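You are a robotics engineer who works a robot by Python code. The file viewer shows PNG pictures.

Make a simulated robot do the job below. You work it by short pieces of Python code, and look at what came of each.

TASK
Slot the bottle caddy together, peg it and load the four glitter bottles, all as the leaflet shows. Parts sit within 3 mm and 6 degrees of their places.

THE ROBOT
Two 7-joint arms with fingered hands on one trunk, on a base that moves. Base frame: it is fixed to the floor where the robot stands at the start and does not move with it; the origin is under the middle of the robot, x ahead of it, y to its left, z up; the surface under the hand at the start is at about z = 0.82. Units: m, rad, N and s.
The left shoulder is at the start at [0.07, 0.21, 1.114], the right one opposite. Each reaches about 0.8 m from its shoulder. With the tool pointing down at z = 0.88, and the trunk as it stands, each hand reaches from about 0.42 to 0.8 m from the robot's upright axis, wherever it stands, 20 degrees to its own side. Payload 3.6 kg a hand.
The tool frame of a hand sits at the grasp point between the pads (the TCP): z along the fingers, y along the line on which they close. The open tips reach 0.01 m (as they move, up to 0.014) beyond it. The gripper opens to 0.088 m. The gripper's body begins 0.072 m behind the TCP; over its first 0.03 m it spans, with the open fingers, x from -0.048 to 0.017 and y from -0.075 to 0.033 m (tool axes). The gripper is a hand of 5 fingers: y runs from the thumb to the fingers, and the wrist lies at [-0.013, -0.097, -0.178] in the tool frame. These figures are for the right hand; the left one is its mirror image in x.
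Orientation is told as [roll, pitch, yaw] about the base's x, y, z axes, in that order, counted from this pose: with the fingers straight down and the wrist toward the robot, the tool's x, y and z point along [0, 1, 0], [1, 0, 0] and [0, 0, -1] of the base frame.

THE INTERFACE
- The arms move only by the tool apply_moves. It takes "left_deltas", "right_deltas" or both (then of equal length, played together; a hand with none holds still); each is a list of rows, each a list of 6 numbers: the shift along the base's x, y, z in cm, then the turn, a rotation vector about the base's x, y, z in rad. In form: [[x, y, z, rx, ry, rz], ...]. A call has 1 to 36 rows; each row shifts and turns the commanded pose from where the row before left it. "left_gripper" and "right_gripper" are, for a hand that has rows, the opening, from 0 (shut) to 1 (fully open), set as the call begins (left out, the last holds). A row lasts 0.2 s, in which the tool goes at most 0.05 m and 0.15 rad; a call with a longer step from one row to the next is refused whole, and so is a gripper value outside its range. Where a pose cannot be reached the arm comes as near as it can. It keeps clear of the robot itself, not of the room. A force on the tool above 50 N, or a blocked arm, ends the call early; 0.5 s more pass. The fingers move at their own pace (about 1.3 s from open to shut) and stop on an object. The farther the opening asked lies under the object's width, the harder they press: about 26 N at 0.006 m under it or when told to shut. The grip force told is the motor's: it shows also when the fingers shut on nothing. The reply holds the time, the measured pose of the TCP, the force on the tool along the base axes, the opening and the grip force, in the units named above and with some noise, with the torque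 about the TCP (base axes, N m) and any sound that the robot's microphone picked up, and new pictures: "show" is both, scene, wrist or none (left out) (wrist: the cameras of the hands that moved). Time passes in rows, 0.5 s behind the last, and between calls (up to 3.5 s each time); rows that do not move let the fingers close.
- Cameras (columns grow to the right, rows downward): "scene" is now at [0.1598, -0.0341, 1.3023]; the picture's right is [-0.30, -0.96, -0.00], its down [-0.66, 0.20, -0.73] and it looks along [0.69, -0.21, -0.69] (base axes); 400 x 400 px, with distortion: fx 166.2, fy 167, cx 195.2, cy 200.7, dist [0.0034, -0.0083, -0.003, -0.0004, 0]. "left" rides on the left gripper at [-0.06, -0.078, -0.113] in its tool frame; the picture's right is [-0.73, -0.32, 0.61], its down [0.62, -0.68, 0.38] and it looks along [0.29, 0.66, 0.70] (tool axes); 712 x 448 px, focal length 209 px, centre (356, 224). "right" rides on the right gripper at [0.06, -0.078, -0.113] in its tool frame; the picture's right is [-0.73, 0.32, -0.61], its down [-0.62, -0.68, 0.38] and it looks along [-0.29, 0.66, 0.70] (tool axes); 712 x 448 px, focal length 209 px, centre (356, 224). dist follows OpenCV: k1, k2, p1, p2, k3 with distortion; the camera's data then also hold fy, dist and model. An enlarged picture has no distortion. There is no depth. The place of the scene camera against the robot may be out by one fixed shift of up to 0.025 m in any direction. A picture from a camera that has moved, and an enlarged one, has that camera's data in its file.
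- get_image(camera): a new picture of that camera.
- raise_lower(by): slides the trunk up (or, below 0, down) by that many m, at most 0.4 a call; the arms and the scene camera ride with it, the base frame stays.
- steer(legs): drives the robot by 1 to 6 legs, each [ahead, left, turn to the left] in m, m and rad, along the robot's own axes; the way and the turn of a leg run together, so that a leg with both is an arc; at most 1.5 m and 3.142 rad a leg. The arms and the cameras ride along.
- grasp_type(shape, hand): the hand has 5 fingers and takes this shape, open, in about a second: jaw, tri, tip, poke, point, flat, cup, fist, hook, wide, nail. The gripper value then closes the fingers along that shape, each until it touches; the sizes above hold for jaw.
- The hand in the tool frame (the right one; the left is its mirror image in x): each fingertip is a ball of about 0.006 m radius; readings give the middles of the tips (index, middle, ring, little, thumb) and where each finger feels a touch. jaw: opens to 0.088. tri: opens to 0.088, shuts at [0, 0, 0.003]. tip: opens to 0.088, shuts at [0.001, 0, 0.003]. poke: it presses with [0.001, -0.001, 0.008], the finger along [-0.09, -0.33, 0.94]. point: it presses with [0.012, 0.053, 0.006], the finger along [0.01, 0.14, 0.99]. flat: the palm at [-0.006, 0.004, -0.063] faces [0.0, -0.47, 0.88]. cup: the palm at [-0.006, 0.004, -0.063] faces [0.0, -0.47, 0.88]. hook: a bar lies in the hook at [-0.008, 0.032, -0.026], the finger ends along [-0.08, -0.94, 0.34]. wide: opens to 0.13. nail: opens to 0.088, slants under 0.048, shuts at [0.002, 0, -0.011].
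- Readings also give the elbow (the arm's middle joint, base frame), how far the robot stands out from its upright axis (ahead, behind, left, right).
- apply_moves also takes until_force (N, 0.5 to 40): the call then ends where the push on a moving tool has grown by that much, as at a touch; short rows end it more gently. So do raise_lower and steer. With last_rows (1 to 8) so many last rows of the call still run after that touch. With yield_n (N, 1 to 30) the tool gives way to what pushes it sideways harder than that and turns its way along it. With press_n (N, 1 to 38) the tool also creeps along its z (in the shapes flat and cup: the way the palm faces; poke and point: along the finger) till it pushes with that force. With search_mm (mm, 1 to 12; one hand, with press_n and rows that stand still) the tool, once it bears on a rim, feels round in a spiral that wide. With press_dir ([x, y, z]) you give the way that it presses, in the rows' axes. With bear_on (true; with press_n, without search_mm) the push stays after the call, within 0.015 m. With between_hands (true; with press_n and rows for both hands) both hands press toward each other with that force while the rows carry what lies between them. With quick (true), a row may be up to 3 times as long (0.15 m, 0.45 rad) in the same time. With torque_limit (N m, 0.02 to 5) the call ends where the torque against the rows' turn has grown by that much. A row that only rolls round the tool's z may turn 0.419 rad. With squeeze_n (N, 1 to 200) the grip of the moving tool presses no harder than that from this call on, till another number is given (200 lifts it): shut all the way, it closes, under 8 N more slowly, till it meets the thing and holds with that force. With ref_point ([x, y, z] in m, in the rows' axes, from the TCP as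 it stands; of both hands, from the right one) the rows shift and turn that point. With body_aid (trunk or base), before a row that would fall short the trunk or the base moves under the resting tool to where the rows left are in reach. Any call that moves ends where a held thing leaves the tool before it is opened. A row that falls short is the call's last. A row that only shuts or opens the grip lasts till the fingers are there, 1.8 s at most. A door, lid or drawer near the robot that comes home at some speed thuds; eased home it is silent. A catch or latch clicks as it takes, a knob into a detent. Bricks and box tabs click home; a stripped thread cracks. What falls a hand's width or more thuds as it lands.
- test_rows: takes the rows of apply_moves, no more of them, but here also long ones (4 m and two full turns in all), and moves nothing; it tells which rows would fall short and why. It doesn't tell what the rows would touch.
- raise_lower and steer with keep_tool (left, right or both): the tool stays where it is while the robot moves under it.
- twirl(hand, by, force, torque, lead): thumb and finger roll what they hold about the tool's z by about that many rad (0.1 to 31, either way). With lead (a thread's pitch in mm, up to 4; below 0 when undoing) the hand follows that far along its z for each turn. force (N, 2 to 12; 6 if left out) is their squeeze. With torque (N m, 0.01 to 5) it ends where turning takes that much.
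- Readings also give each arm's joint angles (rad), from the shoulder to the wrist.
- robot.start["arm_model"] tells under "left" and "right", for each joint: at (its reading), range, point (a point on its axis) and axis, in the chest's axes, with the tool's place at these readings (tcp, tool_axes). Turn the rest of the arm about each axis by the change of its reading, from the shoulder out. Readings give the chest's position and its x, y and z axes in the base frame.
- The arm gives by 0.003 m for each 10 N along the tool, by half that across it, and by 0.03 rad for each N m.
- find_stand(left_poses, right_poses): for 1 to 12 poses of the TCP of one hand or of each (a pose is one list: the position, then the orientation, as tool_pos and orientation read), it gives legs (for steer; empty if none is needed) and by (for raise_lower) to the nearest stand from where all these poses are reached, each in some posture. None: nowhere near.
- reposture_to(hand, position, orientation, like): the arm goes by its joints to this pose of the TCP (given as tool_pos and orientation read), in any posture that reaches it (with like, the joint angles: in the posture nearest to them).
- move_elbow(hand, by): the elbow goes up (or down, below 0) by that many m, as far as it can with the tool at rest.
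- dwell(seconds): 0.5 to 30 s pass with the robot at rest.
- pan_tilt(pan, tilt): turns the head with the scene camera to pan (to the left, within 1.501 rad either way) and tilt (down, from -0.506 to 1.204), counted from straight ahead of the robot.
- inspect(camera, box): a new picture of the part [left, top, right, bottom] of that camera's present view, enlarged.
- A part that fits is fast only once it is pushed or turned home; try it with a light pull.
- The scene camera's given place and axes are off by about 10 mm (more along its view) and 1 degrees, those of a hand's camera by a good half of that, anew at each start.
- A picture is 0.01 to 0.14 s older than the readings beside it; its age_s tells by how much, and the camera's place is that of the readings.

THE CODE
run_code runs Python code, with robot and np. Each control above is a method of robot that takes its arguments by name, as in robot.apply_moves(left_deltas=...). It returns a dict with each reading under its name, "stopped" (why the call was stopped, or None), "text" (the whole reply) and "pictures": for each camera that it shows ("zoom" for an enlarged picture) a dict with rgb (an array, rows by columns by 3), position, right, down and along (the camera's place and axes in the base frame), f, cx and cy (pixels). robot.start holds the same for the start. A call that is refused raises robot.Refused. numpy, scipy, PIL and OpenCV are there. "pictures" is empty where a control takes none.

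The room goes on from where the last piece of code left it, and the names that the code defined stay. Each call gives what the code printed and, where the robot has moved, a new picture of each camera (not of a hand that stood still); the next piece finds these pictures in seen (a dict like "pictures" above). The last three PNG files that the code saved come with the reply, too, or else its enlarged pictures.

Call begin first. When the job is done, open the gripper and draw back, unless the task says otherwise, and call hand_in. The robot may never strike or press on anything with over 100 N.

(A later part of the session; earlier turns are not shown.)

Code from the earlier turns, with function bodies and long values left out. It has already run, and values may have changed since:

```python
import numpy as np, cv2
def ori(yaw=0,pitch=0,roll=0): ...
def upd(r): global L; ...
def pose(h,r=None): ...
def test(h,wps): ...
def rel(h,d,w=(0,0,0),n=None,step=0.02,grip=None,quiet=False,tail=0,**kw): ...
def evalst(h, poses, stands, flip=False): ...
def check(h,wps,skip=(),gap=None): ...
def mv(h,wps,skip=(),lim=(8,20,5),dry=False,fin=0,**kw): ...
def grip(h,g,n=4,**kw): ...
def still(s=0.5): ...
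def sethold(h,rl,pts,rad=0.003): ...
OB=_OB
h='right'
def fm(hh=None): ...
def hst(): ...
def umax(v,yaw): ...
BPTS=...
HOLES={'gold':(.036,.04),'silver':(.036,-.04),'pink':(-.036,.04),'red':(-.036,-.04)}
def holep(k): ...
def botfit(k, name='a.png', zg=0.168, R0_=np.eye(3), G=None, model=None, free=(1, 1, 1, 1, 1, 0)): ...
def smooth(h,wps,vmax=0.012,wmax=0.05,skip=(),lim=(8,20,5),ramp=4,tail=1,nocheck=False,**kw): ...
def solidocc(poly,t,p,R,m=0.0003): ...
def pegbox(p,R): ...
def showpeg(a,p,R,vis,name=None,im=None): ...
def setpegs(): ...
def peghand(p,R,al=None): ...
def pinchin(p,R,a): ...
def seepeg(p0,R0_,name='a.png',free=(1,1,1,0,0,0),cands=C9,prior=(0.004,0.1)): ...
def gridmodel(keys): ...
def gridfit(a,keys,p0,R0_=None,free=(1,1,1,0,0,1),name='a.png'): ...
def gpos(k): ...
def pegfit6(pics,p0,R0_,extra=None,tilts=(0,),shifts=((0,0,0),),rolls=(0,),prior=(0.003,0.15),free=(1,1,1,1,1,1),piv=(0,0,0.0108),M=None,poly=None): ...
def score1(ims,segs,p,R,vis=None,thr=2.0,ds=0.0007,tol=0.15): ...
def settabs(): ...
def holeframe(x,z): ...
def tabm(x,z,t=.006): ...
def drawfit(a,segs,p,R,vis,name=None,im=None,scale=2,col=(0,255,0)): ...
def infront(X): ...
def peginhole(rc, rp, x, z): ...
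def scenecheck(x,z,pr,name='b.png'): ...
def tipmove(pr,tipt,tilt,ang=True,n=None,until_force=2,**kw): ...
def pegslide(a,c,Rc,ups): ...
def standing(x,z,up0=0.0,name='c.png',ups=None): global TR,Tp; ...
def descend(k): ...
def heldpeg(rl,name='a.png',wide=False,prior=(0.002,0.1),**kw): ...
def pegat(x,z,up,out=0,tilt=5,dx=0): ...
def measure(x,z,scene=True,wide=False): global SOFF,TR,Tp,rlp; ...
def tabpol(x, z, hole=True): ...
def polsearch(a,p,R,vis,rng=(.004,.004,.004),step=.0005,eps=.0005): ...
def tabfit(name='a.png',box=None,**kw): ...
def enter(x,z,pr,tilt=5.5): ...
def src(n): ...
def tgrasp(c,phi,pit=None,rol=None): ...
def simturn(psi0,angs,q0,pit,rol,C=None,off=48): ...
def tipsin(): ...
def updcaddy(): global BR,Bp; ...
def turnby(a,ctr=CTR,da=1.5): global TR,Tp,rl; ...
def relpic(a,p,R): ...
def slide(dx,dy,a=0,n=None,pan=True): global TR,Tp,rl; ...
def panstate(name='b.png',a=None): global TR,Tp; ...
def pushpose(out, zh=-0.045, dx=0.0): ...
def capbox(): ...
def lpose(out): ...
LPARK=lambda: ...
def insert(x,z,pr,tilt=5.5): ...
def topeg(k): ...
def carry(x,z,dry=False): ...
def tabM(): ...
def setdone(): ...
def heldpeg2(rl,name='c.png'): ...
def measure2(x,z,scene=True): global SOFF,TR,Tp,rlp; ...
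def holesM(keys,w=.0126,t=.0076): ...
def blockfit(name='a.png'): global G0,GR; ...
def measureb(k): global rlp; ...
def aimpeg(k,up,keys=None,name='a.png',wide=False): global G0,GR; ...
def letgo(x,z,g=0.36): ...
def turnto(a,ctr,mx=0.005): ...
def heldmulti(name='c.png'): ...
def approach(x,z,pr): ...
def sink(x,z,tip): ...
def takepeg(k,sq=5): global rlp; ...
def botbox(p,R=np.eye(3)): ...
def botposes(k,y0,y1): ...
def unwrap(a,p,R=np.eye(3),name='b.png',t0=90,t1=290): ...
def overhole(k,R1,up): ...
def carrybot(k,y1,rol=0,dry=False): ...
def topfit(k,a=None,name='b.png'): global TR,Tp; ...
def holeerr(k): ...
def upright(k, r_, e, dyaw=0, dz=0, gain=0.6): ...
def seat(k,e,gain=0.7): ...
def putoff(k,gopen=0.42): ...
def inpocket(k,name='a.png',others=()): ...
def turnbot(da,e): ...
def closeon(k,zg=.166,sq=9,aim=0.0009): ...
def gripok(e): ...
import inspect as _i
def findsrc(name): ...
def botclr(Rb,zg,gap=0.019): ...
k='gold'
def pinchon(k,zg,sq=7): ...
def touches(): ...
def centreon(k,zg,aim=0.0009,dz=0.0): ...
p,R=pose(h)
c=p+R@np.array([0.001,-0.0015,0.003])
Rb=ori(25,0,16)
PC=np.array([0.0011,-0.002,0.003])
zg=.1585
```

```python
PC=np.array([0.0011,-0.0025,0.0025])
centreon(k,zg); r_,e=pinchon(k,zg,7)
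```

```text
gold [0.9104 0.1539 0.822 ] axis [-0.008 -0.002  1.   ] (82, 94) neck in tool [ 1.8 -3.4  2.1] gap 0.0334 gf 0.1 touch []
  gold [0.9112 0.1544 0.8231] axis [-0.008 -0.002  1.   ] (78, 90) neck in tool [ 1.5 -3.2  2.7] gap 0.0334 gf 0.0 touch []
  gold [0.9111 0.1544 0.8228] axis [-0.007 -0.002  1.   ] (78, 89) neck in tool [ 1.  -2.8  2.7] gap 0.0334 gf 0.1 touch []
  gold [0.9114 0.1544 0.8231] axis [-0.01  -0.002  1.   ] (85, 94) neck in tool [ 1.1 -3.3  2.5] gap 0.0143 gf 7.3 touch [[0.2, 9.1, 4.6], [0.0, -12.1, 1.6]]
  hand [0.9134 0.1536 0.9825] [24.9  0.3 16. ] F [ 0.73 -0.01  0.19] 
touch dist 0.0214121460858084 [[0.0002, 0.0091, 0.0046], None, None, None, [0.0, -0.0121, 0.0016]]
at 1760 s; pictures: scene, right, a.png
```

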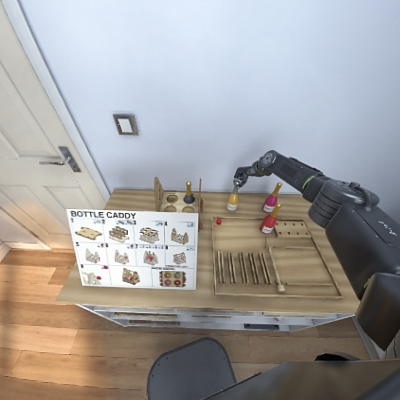

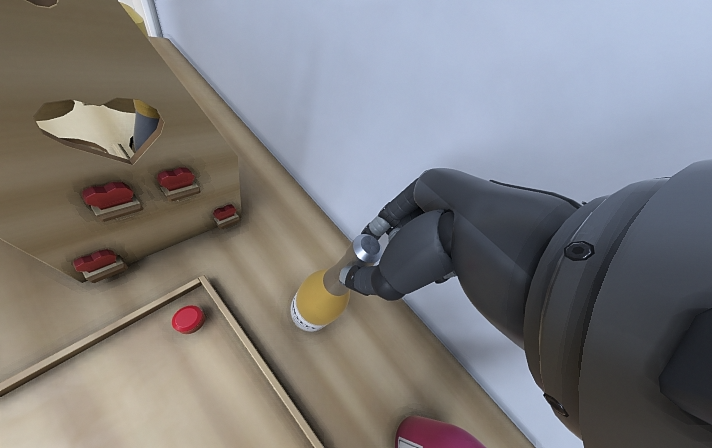

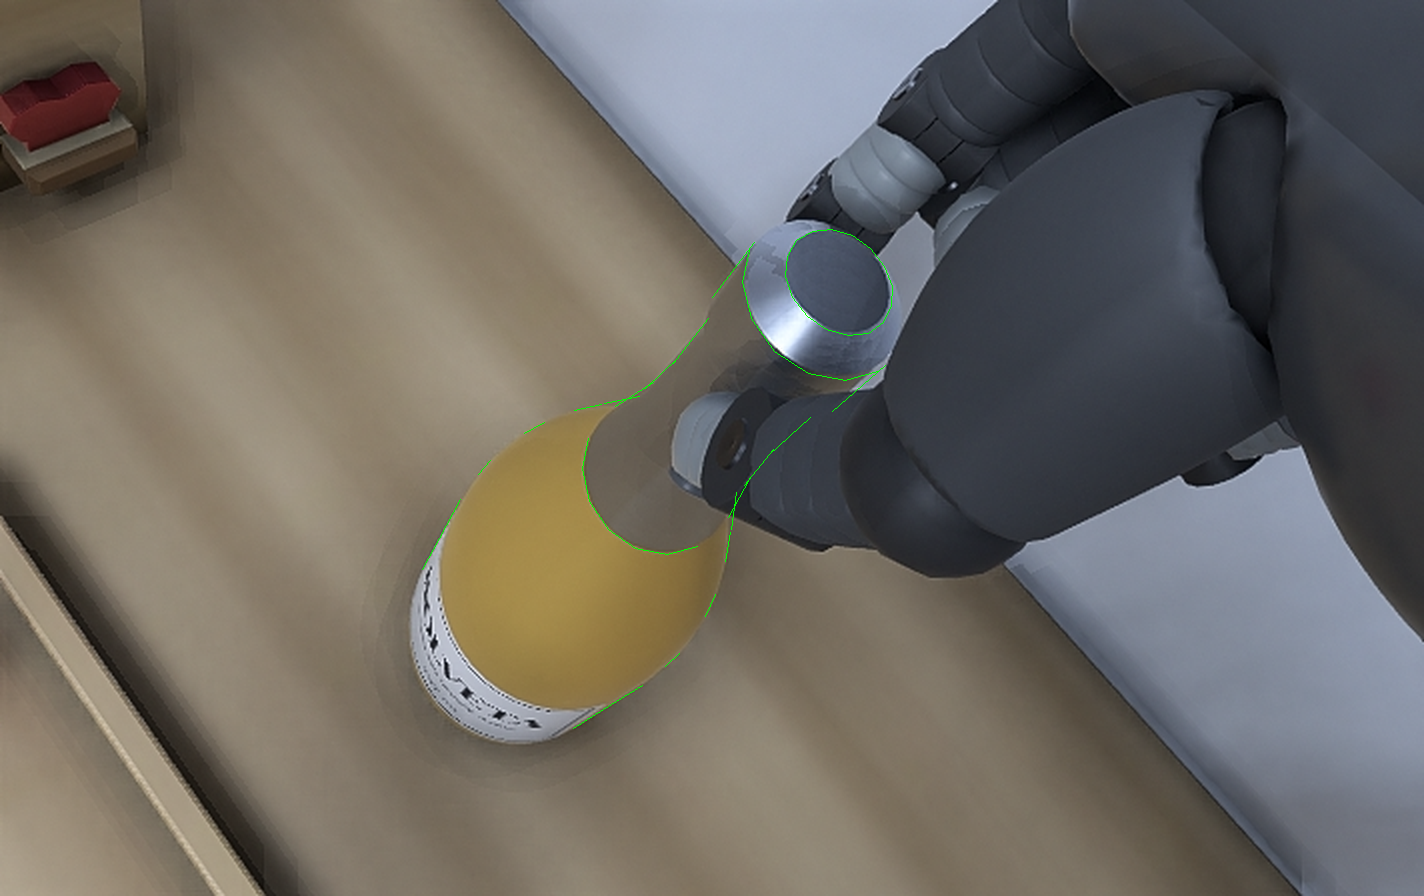

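```python
grip(h,0.0,n=3,squeeze_n=9,quiet=True); r_,e,s=botfit(k,zg=zg)
rel(h,[0,0,0.003],n=3,tail=4,quiet=True); hst(); r_,e0,s=botfit(k,zg=zg); still(2.5); r_,e,s=botfit(k,zg=zg); print(fm())
```

```text
gold [0.9113 0.1544 0.8231] axis [-0.011 -0.002  1.   ] (81, 94) neck in tool [ 1.2 -3.5  2.2] gap 0.0151 gf 9.5 touch [[-0.2, 9.1, 2.4], [0.4, -12.6, 1.3]]
  hand [0.9125 0.1533 0.9851] [24.9  0.3 16. ] F [-0.09 -0.17 -3.09] 
  gold [0.9091 0.1548 0.8257] axis [ 0.001 -0.004  1.   ] (88, 95) neck in tool [ 1.1 -3.4  2.9] gap 0.015 gf 9.5 touch [[0.3, 7.6, 3.5], [1.5, -12.0, 2.1]]
  gold [0.9084 0.1556 0.8255] axis [ 0.006 -0.008  1.   ] (89, 96) neck in tool [ 1.  -3.3  3.1] gap 0.015 gf 9.2 touch [[0.6, 8.4, 2.8], [1.8, -11.2, 2.4]]
[ 0.0192  0.0305 -3.06  ]
at 1765 s; pictures: scene, a.png
```

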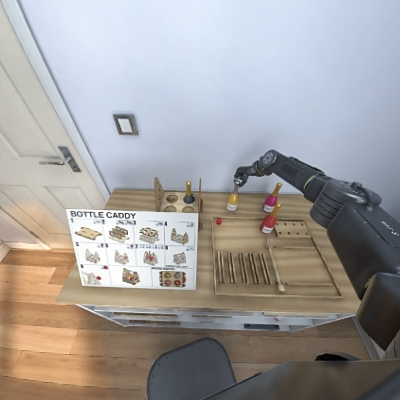

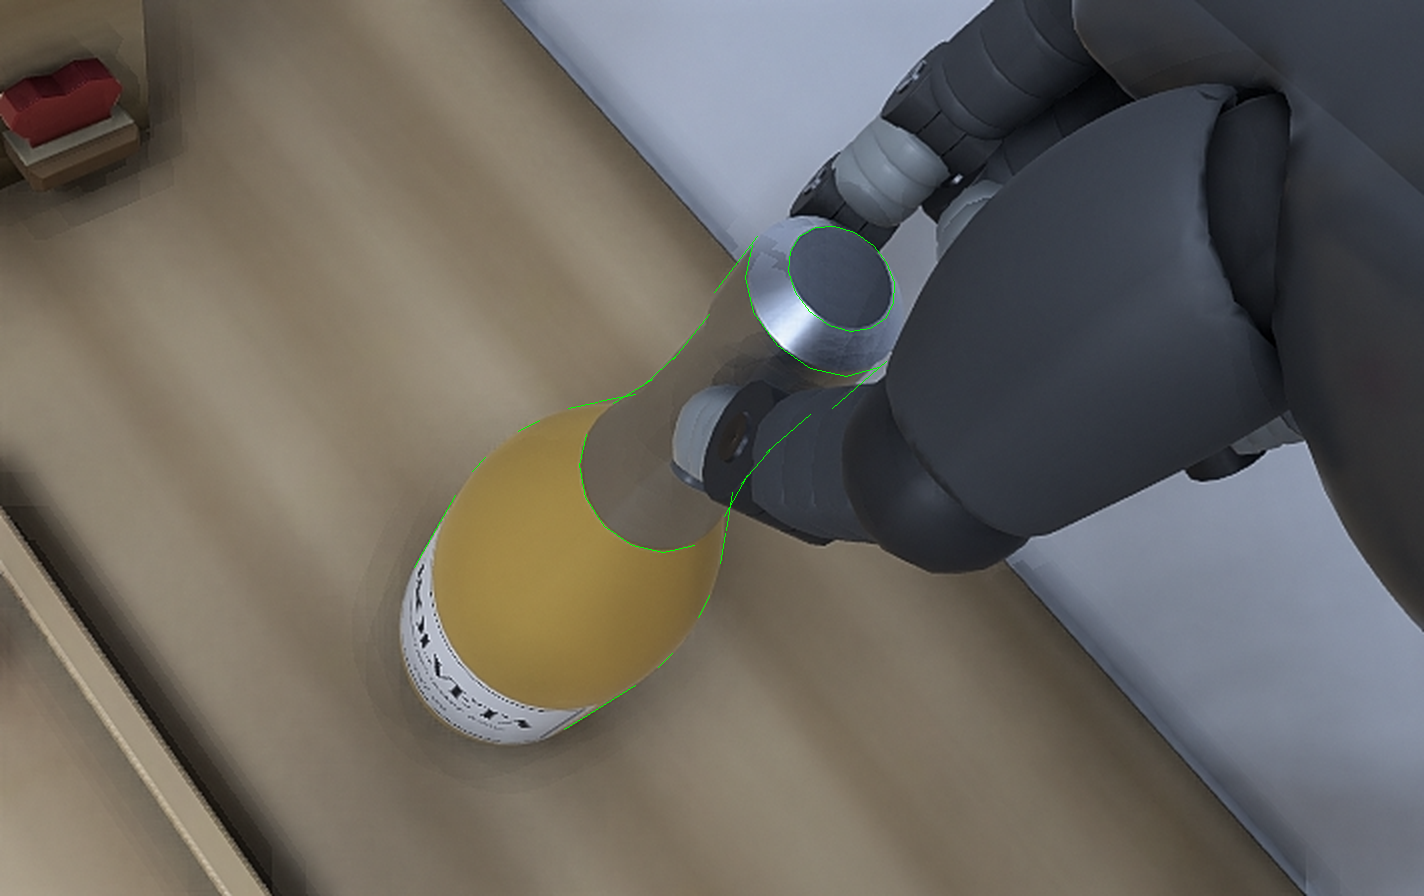

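```python
OB.pop(k,None); sethold(h,r_,BPTS)
p0,Rb=pose(h)
smooth(h,(p0+[0,0,0.002],Rb),nocheck=True,ramp=4)
for d in ([0,-0.04,0.002],[-0.0,0.0,0.002],[0.0,-0.02,0.006],[0,0,0.002]):
    smooth(h,(p0+d,Rb),nocheck=True,ramp=7,vmax=0.01); r_,e,s=botfit(k,zg=zg,G=e)
still(2); print(fm()); r_,e,s=botfit(k,zg=zg,G=e)
```

```text
gold [0.9094 0.1145 0.8272] axis [ 0.    -0.003  1.   ] (87, 97) neck in tool [ 1.1 -3.5  2.9] gap 0.015 gf 8.6 touch [[-0.1, 8.6, 4.0], [0.9, -12.1, 2.4]]
  gold [0.9062 0.1549 0.8244] axis [ 0.008 -0.005  1.   ] (88, 98) neck in tool [ 1.2 -3.6  2.8] gap 0.015 gf 8.9 touch [[0.6, 7.4, 3.9], [1.2, -11.8, 2.0]]
  gold [0.9071 0.1354 0.8307] axis [ 0.012 -0.017  1.   ] (90, 98) neck in tool [ 1.  -3.3  3.1] gap 0.015 gf 8.9 touch [[-0.3, 8.1, 2.6], [0.7, -12.8, 2.0]]
  gold [0.9084 0.1572 0.8251] axis [ 0.007 -0.016  1.   ] (91, 98) neck in tool [ 1.1 -3.4  3. ] gap 0.015 gf 8.8 touch [[-0.1, 7.8, 2.7], [0.3, -12.3, 1.6]]
[-0.1949 -0.0542 -3.44  ]
  gold [0.9084 0.1559 0.8252] axis [ 0.006 -0.009  1.   ] (87, 98) neck in tool [ 1.1 -3.5  3. ] gap 0.015 gf 8.9 touch [[0.6, 7.4, 2.7], [0.5, -12.6, 2.2]]
at 1781 s; pictures: scene, a.png
```

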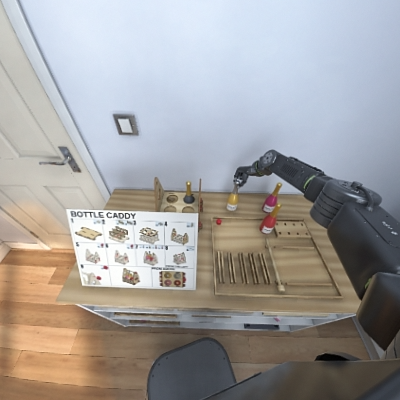

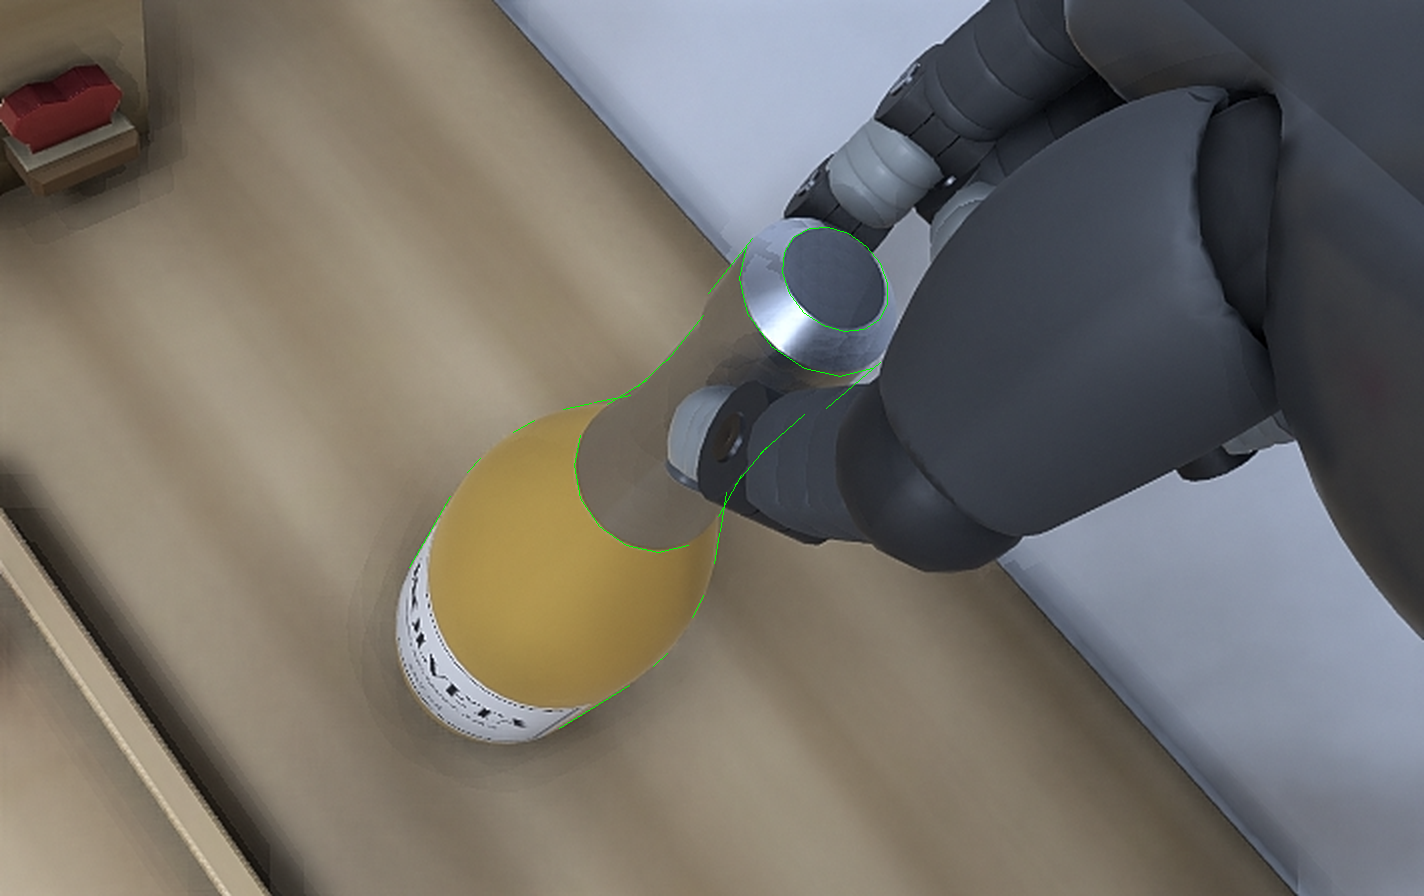

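```python
PC=e.copy(); sethold(h,r_,BPTS)
def carrywps(k,R1):
    p0,R0_=pose(h); b=overhole(k,R1,0.025)-[0,0.1*HOLES[k][1],0]; zc=1.158
    if HOLES[k][0]>0: return [(p0+[0,0,0.02],R0_),(np.array([0.925,0.215,1.03]),R1),(np.array([0.932,0.25,zc]),R1),(np.array([0.932,0.425,zc]),R1),(np.r_[b[:2],1.14],R1),(b,R1)]
    return [(p0+[0,0,0.035],R0_),(np.array([0.77,0.14,1.05]),R1),(np.array([0.735,0.245,zc]),R1),(np.array([0.735,b[1]-0.02,zc]),R1),(np.r_[b[:2],1.14],R1),(b,R1)]
R1=ori(25,0,16); wps=carrywps(k,R1); print(np.array([w[0] for w in wps]))
for i in range(1,len(wps)+1): print(check(h,wps[:i]))
print(test(h,wps)); print(check(h,wps+[(overhole(k,R1,-0.076),R1)],skip=('T','TOP','caddy')))
print(list(OB))
```

```text
[[0.9138 0.1535 1.0064]
 [0.925  0.215  1.03  ]
 [0.932  0.25   1.158 ]
 [0.932  0.425  1.158 ]
 [0.8712 0.4496 1.14  ]
 [0.8712 0.4496 1.1054]]
{'hand': (65, 'wall', 11), 'arm': (134, 'red'), 'held': (43, 'tray'), 'margin': 0.63, 'err': 0.0, 'q': array([ 1.18,  0.8 , -1.31,  0.75,  1.86, -0.79, -0.29])}
{'hand': (52, 'wall', 11), 'arm': (128, 'wall'), 'held': (43, 'tray'), 'margin': 0.63, 'err': 0.0001, 'q': array([ 1.26,  0.7 , -1.36,  0.74,  1.78, -0.78, -0.15])}
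{'hand': (44, 'wall', 11), 'arm': (120, 'wall'), 'held': (43, 'tray'), 'margin': 0.44, 'err': 0.0001, 'q': array([ 1.51,  0.68, -1.4 ,  0.8 ,  1.69, -0.98,  0.05])}
{'hand': (41, 'wall', 11), 'arm': (117, 'wall'), 'held': (15, 'ER'), 'margin': 0.16, 'err': 0.0091, 'q': array([ 1.55,  0.16, -1.46,  0.32,  1.69, -0.92,  0.1 ])}
{'hand': (41, 'wall', 11), 'arm': (117, 'wall'), 'held': (15, 'ER'), 'margin': 0.02, 'err': 0.0279, 'q': array([ 1.56, -0.04, -1.39,  0.05,  1.67, -1.01,  0.  ])}
{'hand': (41, 'wall', 11), 'arm': (117, 'wall'), 'held': (15, 'ER'), 'margin': 0.02, 'err': 0.0279, 'q': array([ 1.49, -0.04, -1.32,  0.05,  1.61, -0.95, -0.02])}
right hand would fall short: row 4 (row 4: the arm is stretched; short by 0.022 m and 0.0 rad; another posture of the arm reaches the last pose; with body_aid the robot looks for a place from which the rows are in reach)
right fingertips at the last pose, as now bent (base frame): [[0.99, 0.058, 1.102], [0.976, 0.036, 1.152], [0.974, 0.021, 1.153], [0.974, 0.01, 1.154], [0.962, 0.057, 1.104]]
{'hand': (30, 'EL', 23), 'arm': (68, 'ER'), 'held': (15, 'ER'), 'margin': 0.02, 'err': 0.0279, 'q': array([ 1.31, -0.05, -1.18,  0.05,  1.5 , -0.73, -0.08])}
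['wall', 'leaf', 'strut', 'tray', 'red', 'cap', 'block', 'EL', 'ER', 'caddy', 'pink', 'silver', 'tab0L', 'tab1L', 'tab2L', 'tab3L', 'tab0R', 'tab1R', 'tab2R', 'tab3R', 'pin0', 'pin1', 'pin2', 'pin3']
at 1781 s; pictures: scene
```

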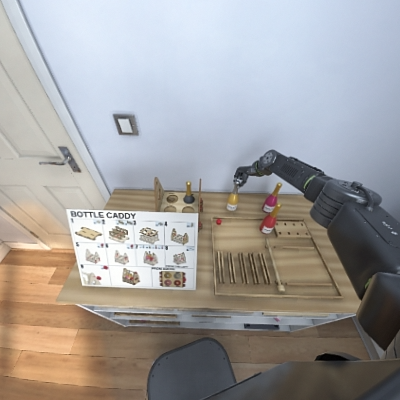

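```python
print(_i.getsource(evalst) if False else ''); 
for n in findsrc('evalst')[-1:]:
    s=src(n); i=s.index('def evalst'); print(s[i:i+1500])
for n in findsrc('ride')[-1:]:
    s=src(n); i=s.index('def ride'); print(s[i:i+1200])
for y_ in (-10,0,10,18):
  for rol in(10,16):
    R1=ori(y_,0,rol); wps=carrywps(k,R1); c=check(h,wps); print(y_,rol,c)
print([ (v_,y_,round(umax(v_,y_),3)) for v_ in(.25,.3,.35) for y_ in(20,30,40)])
```

```text
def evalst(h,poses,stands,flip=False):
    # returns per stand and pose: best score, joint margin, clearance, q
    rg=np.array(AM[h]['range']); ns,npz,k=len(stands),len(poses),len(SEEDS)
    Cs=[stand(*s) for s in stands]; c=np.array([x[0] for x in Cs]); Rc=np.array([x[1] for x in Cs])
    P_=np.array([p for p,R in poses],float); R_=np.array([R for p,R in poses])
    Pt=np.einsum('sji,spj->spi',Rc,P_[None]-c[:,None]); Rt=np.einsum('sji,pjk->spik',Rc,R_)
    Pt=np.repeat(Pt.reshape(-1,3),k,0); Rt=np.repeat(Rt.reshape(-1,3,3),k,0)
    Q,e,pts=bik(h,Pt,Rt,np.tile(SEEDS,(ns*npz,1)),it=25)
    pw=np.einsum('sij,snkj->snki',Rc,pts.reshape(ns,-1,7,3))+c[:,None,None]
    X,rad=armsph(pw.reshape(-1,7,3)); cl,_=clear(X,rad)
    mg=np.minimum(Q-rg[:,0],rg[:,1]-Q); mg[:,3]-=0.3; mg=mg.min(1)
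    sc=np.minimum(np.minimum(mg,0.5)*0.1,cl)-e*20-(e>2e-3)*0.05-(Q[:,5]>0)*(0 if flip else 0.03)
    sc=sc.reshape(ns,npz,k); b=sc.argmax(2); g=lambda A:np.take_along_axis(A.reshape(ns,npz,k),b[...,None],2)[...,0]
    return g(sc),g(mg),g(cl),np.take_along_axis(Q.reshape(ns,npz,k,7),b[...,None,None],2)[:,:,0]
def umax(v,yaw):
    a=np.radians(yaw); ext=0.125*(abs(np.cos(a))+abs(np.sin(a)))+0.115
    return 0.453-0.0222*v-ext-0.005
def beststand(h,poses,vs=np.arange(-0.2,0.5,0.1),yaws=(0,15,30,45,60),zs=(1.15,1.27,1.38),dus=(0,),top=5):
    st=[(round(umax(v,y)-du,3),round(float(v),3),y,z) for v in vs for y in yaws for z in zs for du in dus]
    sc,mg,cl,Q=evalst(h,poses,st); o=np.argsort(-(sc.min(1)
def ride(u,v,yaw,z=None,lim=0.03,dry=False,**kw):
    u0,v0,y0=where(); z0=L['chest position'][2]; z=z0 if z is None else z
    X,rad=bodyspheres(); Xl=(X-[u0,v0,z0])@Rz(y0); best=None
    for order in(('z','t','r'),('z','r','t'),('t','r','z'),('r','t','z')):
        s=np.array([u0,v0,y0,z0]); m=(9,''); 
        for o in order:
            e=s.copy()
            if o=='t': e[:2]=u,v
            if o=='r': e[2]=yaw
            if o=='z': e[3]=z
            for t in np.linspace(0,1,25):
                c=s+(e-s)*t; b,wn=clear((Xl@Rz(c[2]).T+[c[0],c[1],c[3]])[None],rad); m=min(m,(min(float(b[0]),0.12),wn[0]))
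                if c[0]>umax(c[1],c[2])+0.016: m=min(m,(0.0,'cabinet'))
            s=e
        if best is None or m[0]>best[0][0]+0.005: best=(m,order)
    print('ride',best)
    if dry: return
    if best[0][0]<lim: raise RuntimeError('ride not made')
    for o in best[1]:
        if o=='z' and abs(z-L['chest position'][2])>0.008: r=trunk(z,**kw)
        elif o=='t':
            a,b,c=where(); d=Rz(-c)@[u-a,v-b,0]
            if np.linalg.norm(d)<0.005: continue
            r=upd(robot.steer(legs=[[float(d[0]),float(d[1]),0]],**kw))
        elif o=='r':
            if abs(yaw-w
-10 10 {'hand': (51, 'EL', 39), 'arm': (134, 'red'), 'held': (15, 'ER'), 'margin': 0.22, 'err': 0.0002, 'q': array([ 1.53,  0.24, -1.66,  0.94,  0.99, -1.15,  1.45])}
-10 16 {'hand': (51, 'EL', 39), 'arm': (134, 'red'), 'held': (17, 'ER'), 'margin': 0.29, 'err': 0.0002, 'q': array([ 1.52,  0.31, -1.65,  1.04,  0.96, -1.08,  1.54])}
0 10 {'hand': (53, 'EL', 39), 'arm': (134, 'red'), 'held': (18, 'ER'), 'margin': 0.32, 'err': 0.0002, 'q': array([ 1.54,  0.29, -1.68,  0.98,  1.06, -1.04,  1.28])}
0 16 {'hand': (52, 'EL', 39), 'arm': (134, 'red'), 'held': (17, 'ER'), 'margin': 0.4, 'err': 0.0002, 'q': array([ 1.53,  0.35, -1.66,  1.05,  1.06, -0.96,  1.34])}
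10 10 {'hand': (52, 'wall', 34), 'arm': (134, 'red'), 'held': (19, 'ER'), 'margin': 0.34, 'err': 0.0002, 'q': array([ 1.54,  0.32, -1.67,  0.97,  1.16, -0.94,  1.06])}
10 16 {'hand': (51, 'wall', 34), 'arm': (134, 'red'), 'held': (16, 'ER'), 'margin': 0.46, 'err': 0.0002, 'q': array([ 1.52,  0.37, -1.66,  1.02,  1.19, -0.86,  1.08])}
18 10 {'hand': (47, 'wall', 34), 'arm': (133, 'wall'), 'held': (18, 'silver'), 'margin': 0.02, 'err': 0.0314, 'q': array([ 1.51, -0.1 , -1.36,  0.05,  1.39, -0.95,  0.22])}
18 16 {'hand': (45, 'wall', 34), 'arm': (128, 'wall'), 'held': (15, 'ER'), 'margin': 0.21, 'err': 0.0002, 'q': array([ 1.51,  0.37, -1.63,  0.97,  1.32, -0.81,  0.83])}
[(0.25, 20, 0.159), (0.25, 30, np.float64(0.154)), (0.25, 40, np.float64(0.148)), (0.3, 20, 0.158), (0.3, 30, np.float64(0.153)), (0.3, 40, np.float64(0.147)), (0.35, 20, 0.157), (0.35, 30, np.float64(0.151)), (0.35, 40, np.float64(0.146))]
at 1781 s; pictures: none, as the robot has not moved
```

```python
for y_ in (0,10,15,20,25):
  for rol in(16,):
    R1=ori(y_,0,rol); wps=carrywps(k,R1)+[(overhole(k,R1,-0.076),R1)]; print(y_,rol,test(h,wps).split('\n')[0][:200])
    wps2=[wps[0],(np.array([0.86,0.16,1.07]),R1),(np.array([0.76,0.2,1.158]),R1),(np.array([0.735,0.245,1.158]),R1),(np.array([0.735,0.43,1.158]),R1)]+wps[-3:]
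    print('   front',test(h,wps2).split('\n')[0][:200],check(h,wps2[:-1]))
R1=ori(25,0,16); poses=[pose(h)]+carrywps(k,R1)[2:]+[(overhole(k,R1,-0.076),R1)]
sts=[(round(umax(v_,y_),3),v_,y_,z_) for v_ in(.29,.33,.37) for y_ in(20,30,40) for z_ in(1.32,)]
sc,mg,cl,Q=evalst(h,poses,sts)
for i,s_ in enumerate(sts): print(s_,mg[i].round(2),cl[i].round(2),Q[i][:,3].round(2))
```

```text
0 16 every row is in reach
   front every row is in reach {'hand': (52, 'EL', 39), 'arm': (134, 'red'), 'held': (22, 'EL'), 'margin': 0.03, 'err': 0.0002, 'q': array([ 1.44,  0.35, -1.5 ,  1.05,  0.95, -1.03,  1.29])}
10 16 every row is in reach
   front every row is in reach {'hand': (54, 'EL', 39), 'arm': (134, 'red'), 'held': (21, 'EL'), 'margin': 0.15, 'err': 0.0002, 'q': array([ 1.43,  0.37, -1.47,  1.02,  1.07, -0.94,  1.03])}
15 16 every row is in reach
   front every row is in reach {'hand': (54, 'EL', 39), 'arm': (134, 'red'), 'held': (21, 'EL'), 'margin': 0.21, 'err': 0.0002, 'q': array([ 1.43,  0.37, -1.45,  0.99,  1.14, -0.91,  0.89])}
20 16 right hand would fall short: row 4 (row 4: the arm is stretched; short by 0.007 m and 0.0 rad; another posture of the arm reaches the last pose; with body_aid the robot looks for a place from which th
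   front every row is in reach {'hand': (55, 'EL', 39), 'arm': (134, 'red'), 'held': (21, 'EL'), 'margin': 0.26, 'err': 0.0002, 'q': array([ 1.42,  0.37, -1.43,  0.95,  1.22, -0.89,  0.73])}
25 16 right hand would fall short: row 4 (row 4: the arm is stretched; short by 0.022 m and 0.0 rad; another posture of the arm reaches the last pose; with body_aid the robot looks for a place from which th
   front every row is in reach {'hand': (55, 'EL', 23), 'arm': (134, 'red'), 'held': (20, 'EL'), 'margin': 0.31, 'err': 0.0002, 'q': array([ 1.41,  0.36, -1.4 ,  0.9 ,  1.3 , -0.88,  0.57])}
(0.159, 0.29, 20, 1.32) [ 0.37  0.48 -0.14  0.56  0.57  0.36] [0.13 0.12 0.12 0.17 0.16 0.06] [0.7  0.81 0.2  0.92 0.9  0.69]
(np.float64(0.153), 0.29, 30, 1.32) [0.39 0.48 0.39 0.56 0.62 0.64] [0.12 0.12 0.11 0.17 0.16 0.06] [0.89 1.02 0.73 1.17 1.15 1.  ]
(np.float64(0.147), 0.29, 40, 1.32) [0.14 0.19 0.54 0.49 0.5  0.58] [0.13 0.12 0.11 0.17 0.16 0.06] [0.98 1.14 0.98 1.34 1.33 1.19]
(0.158, 0.33, 20, 1.32) [0.27 0.47 0.09 0.56 0.62 0.52] [0.13 0.12 0.11 0.17 0.16 0.06] [0.6  0.81 0.42 1.05 1.03 0.86]
(np.float64(0.152), 0.33, 30, 1.32) [0.37 0.41 0.51 0.56 0.63 0.65] [0.12 0.12 0.11 0.17 0.16 0.06] [0.8  1.   0.85 1.26 1.24 1.1 ]
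(np.float64(0.147), 0.33, 40, 1.32) [0.1  0.13 0.48 0.4  0.4  0.46] [0.13 0.12 0.11 0.17 0.16 0.06] [0.88 1.12 1.06 1.42 1.4  1.28]
(0.157, 0.37, 20, 1.32) [0.07 0.44 0.28 0.57 0.72 0.63] [0.13 0.12 0.11 0.17 0.16 0.06] [0.41 0.78 0.61 1.14 1.12 0.97]
(np.float64(0.151), 0.37, 30, 1.32) [0.32 0.36 0.53 0.54 0.53 0.65] [0.13 0.12 0.11 0.17 0.16 0.06] [0.66 0.96 0.92 1.32 1.31 1.18]
(np.float64(0.146), 0.37, 40, 1.32) [0.11 0.08 0.39 0.3  0.31 0.36] [0.13 0.12 0.11 0.17 0.16 0.06] [0.74 1.06 1.11 1.46 1.45 1.33]
at 1781 s; pictures: scene
```

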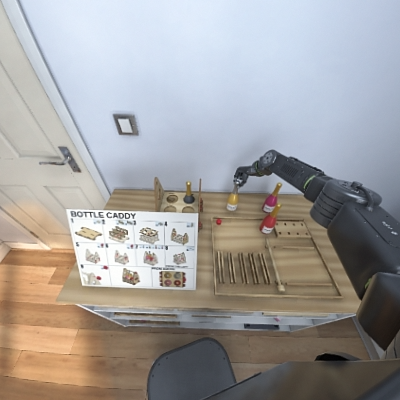

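```python
R1=ori(25,0,16); Rm=ori(8,0,16); wps=carrywps(k,R1)
wps[2]=(wps[2][0],ori(18,0,16)); wps[3]=(np.array([0.934,0.415,1.158]),Rm)
print(check(h,wps),test(h,wps+[(overhole(k,R1,-0.076),R1)]).split('\n')[0])
smooth(h,wps[:2],lim=(8,20,8),ramp=7,vmax=0.01); r_,e,s=botfit(k,zg=zg,G=e)
assert abs(e[0]-PC[0])<0.001 and e[2]<0.005
smooth(h,wps[2:3],lim=(8,20,8),ramp=7,vmax=0.01); r_,e,s=botfit(k,zg=zg,G=e); hst()
```

```text
{'hand': (49, 'wall', 34), 'arm': (128, 'wall'), 'held': (16, 'ER'), 'margin': 0.49, 'err': 0.0002, 'q': array([ 1.48,  0.36, -1.56,  0.9 ,  1.43, -0.81,  0.59])} every row is in reach
check {'hand': (52, 'wall', 11), 'arm': (128, 'wall'), 'held': (43, 'tray'), 'margin': 0.63, 'err': 0.0001, 'q': array([ 1.26,  0.7 , -1.36,  0.74,  1.78, -0.78, -0.15])} 
  gold [0.9203 0.2194 0.8685] axis [-0.004 -0.01   1.   ] (63, 99) neck in tool [ 1.2 -4.   2.7] gap 0.0144 gf 9.2 touch [[0.1, 7.5, 2.9], [-0.1, -12.5, 3.0]]
check {'hand': (49, 'wall', 34), 'arm': (129, 'wall'), 'held': (55, 'ER'), 'margin': 0.5, 'err': 0.0001, 'q': array([ 1.55,  0.72, -1.5 ,  0.91,  1.63, -0.91,  0.28])} 
  gold [0.9289 0.2543 0.9948] axis [-0.01  -0.024  1.   ] (65, 94) neck in tool [ 1.1 -3.7  3.3] gap 0.0139 gf 9.3 touch [[0.4, 8.2, 3.0], [0.1, -12.6, 3.3]]
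  hand [0.9305 0.2511 1.1567] [18.3 -0.2 15.8] F [ 0.33  0.48 -3.7 ]
at 1791 s; pictures: scene, right, a.png
```

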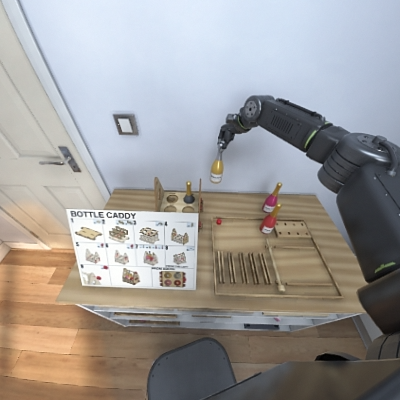

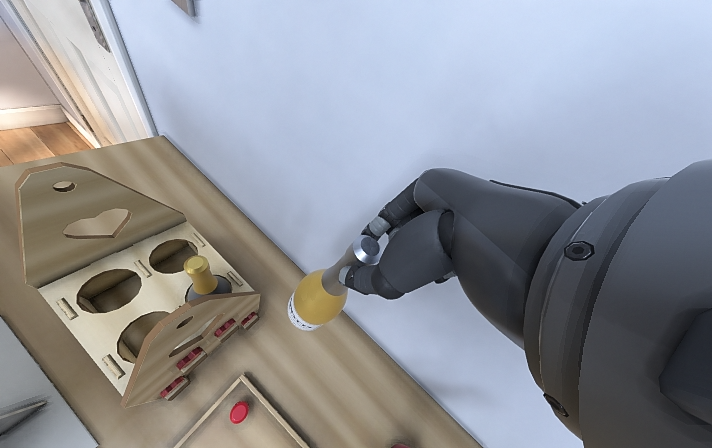

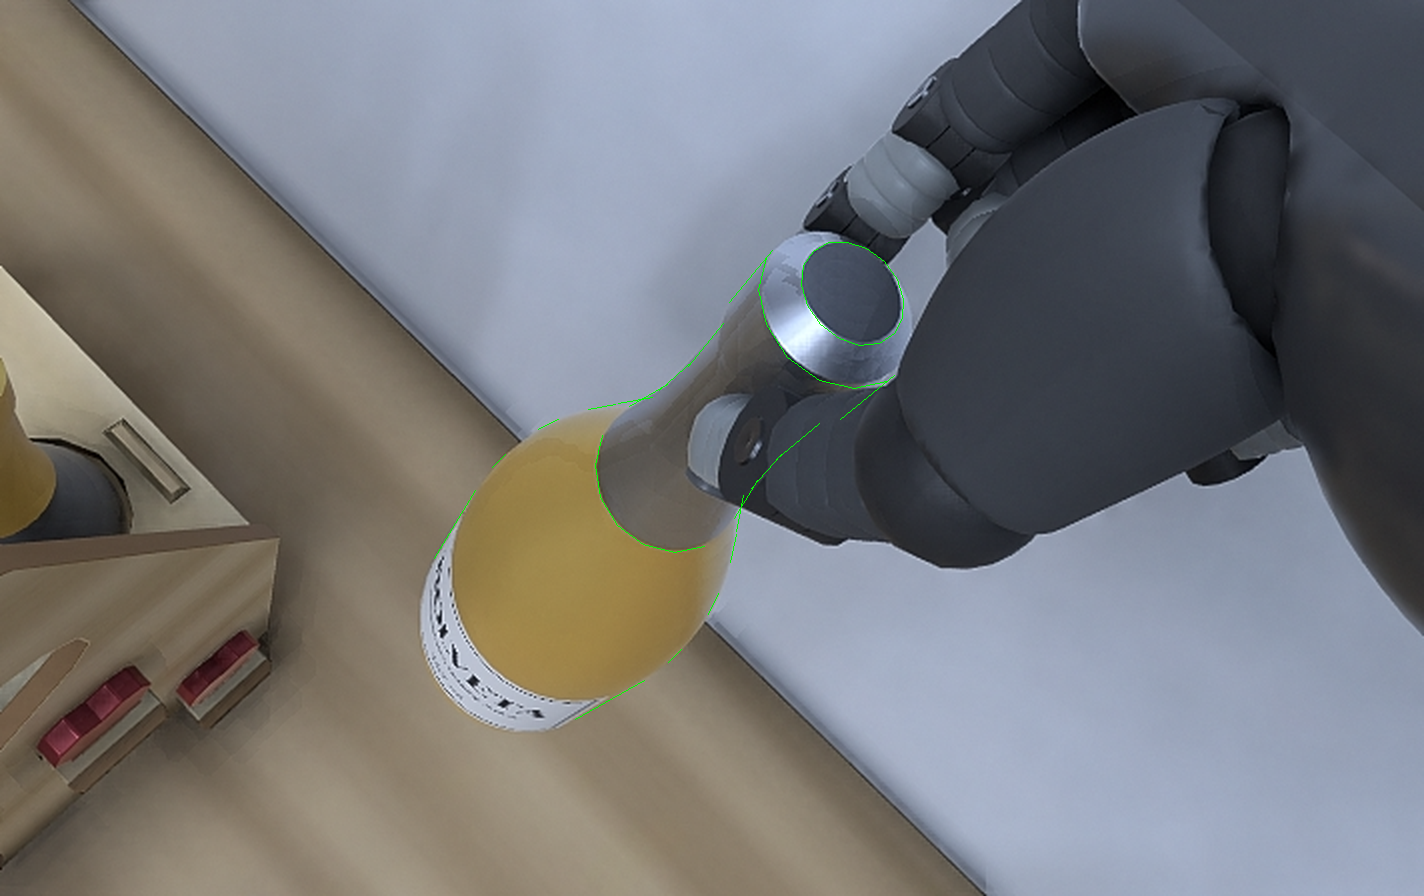

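```python
assert abs(e[0]-PC[0])<0.001 and e[2]<0.005
smooth(h,wps[3:],lim=(8,20,8),ramp=7,vmax=0.01); still(1); r_,e,s=botfit(k,zg=zg,G=e); topfit(k); d=holeerr(k); hst()
```

```text
check {'hand': (50, 'wall', 34), 'arm': (133, 'wall'), 'held': (16, 'ER'), 'margin': 0.51, 'err': 0.0002, 'q': array([ 1.5 ,  0.37, -1.6 ,  0.9 ,  1.46, -0.8 ,  0.58])} 
  gold [0.8684 0.45   0.9438] axis [-0.001 -0.011  1.   ] (69, 96) neck in tool [ 0.5 -2.9  4.4] gap 0.0139 gf 9.0 touch [[0.1, 8.9, 3.6], [1.2, -11.5, 3.2]]
  top (150, 161) [0.8315 0.4137 0.9158] 1.16
  to hole mm [ -1.7   4.4 -28. ]
  hand [0.8717 0.4472 1.1064] [24.8  0.1 16.3] F [-0.11 -0.12 -3.54]
at 1804 s; pictures: scene, right, a.png, b.png
```

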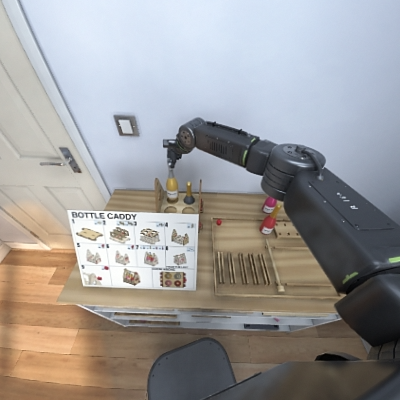

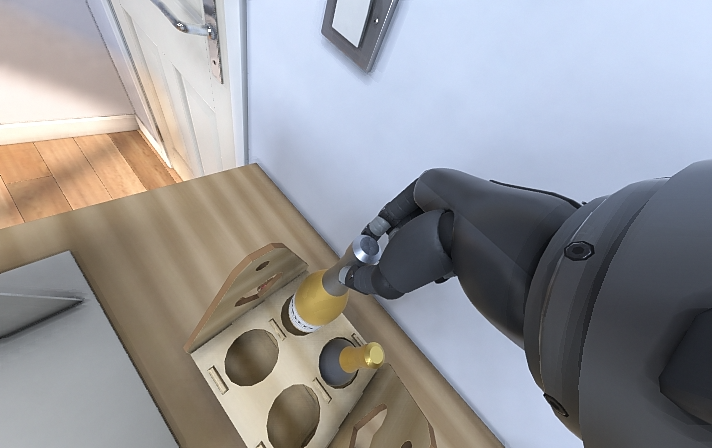

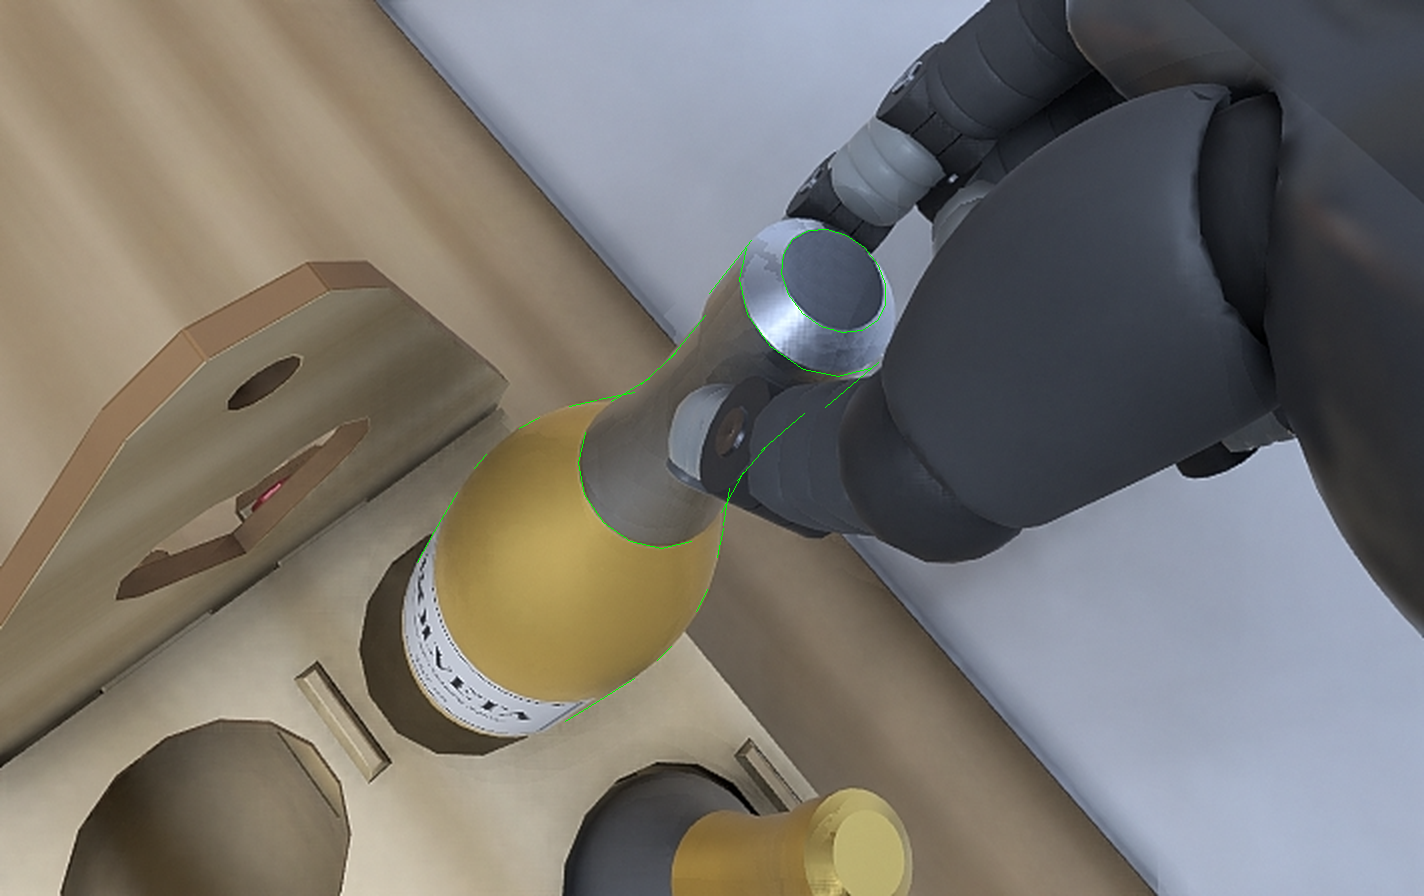

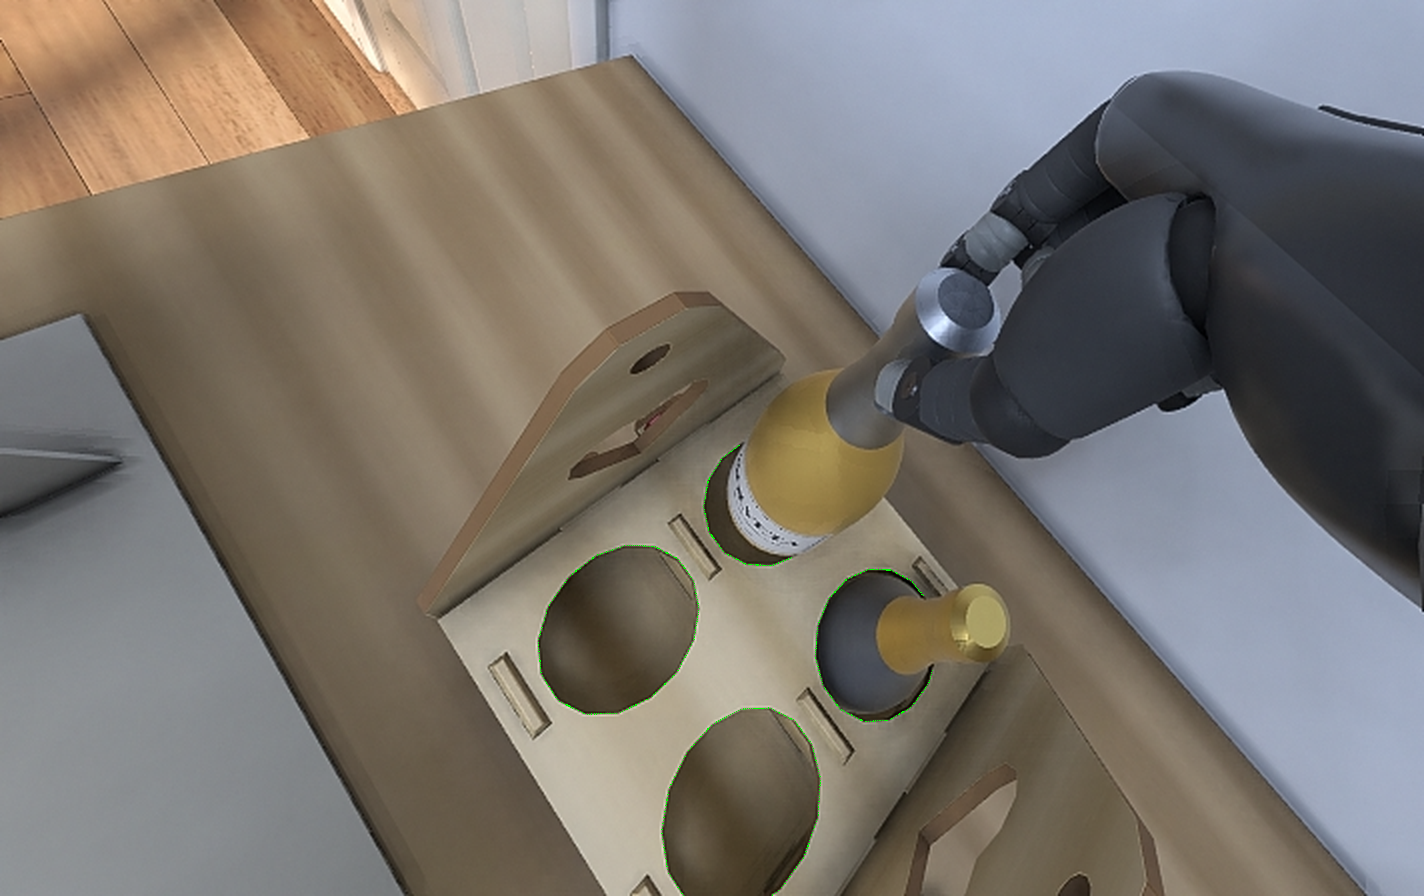

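```python
def lowerto(k,e,h0=0.005):
    d=holeerr(k); smooth(h,(pose(h)[0]+[d[0],d[1],d[2]+0.003+h0],None),vmax=0.005,ramp=6,nocheck=True,tail=3)
    for i in range(3):
        r_,e,s=botfit(k,zg=zg,G=e); topfit(k); d=holeerr(k)
        if np.hypot(*d[:2])<0.001: break
        smooth(h,(pose(h)[0]+[.8*d[0],.8*d[1],0],None),vmax=0.005,ramp=4,nocheck=True,tail=4)
    return r_,e
r_,e=lowerto(k,e); hst()
```

```text
to hole mm [ -1.7   4.4 -28. ]
  gold [0.8645 0.4545 0.9242] axis [ 0.012 -0.005  1.   ] (80, 102) neck in tool [ 0.7 -2.5  3.8] gap 0.0142 gf 8.8 touch [[0.7, 9.2, 3.6], [0.0, -10.6, 1.7]]
  top (138, 152) [0.8312 0.414  0.9153] 1.12
  to hole mm [ 1.9  0.2 -8.9]
  gold [0.8659 0.4535 0.925 ] axis [ 0.014 -0.008  1.   ] (77, 95) neck in tool [ 0.7 -2.5  3.7] gap 0.0142 gf 8.9 touch [[-0.4, 8.6, 4.3], [0.0, -11.4, 1.9]]
  top (140, 155) [0.8312 0.4129 0.9163] 1.1
  to hole mm [ 0.5  0.1 -8.7]
  hand [0.8709 0.4537 1.0864] [24.8  0.1 16.3] F [-0.27 -0.34 -3.39]
at 1809 s; pictures: scene, right, a.png, b.png
```

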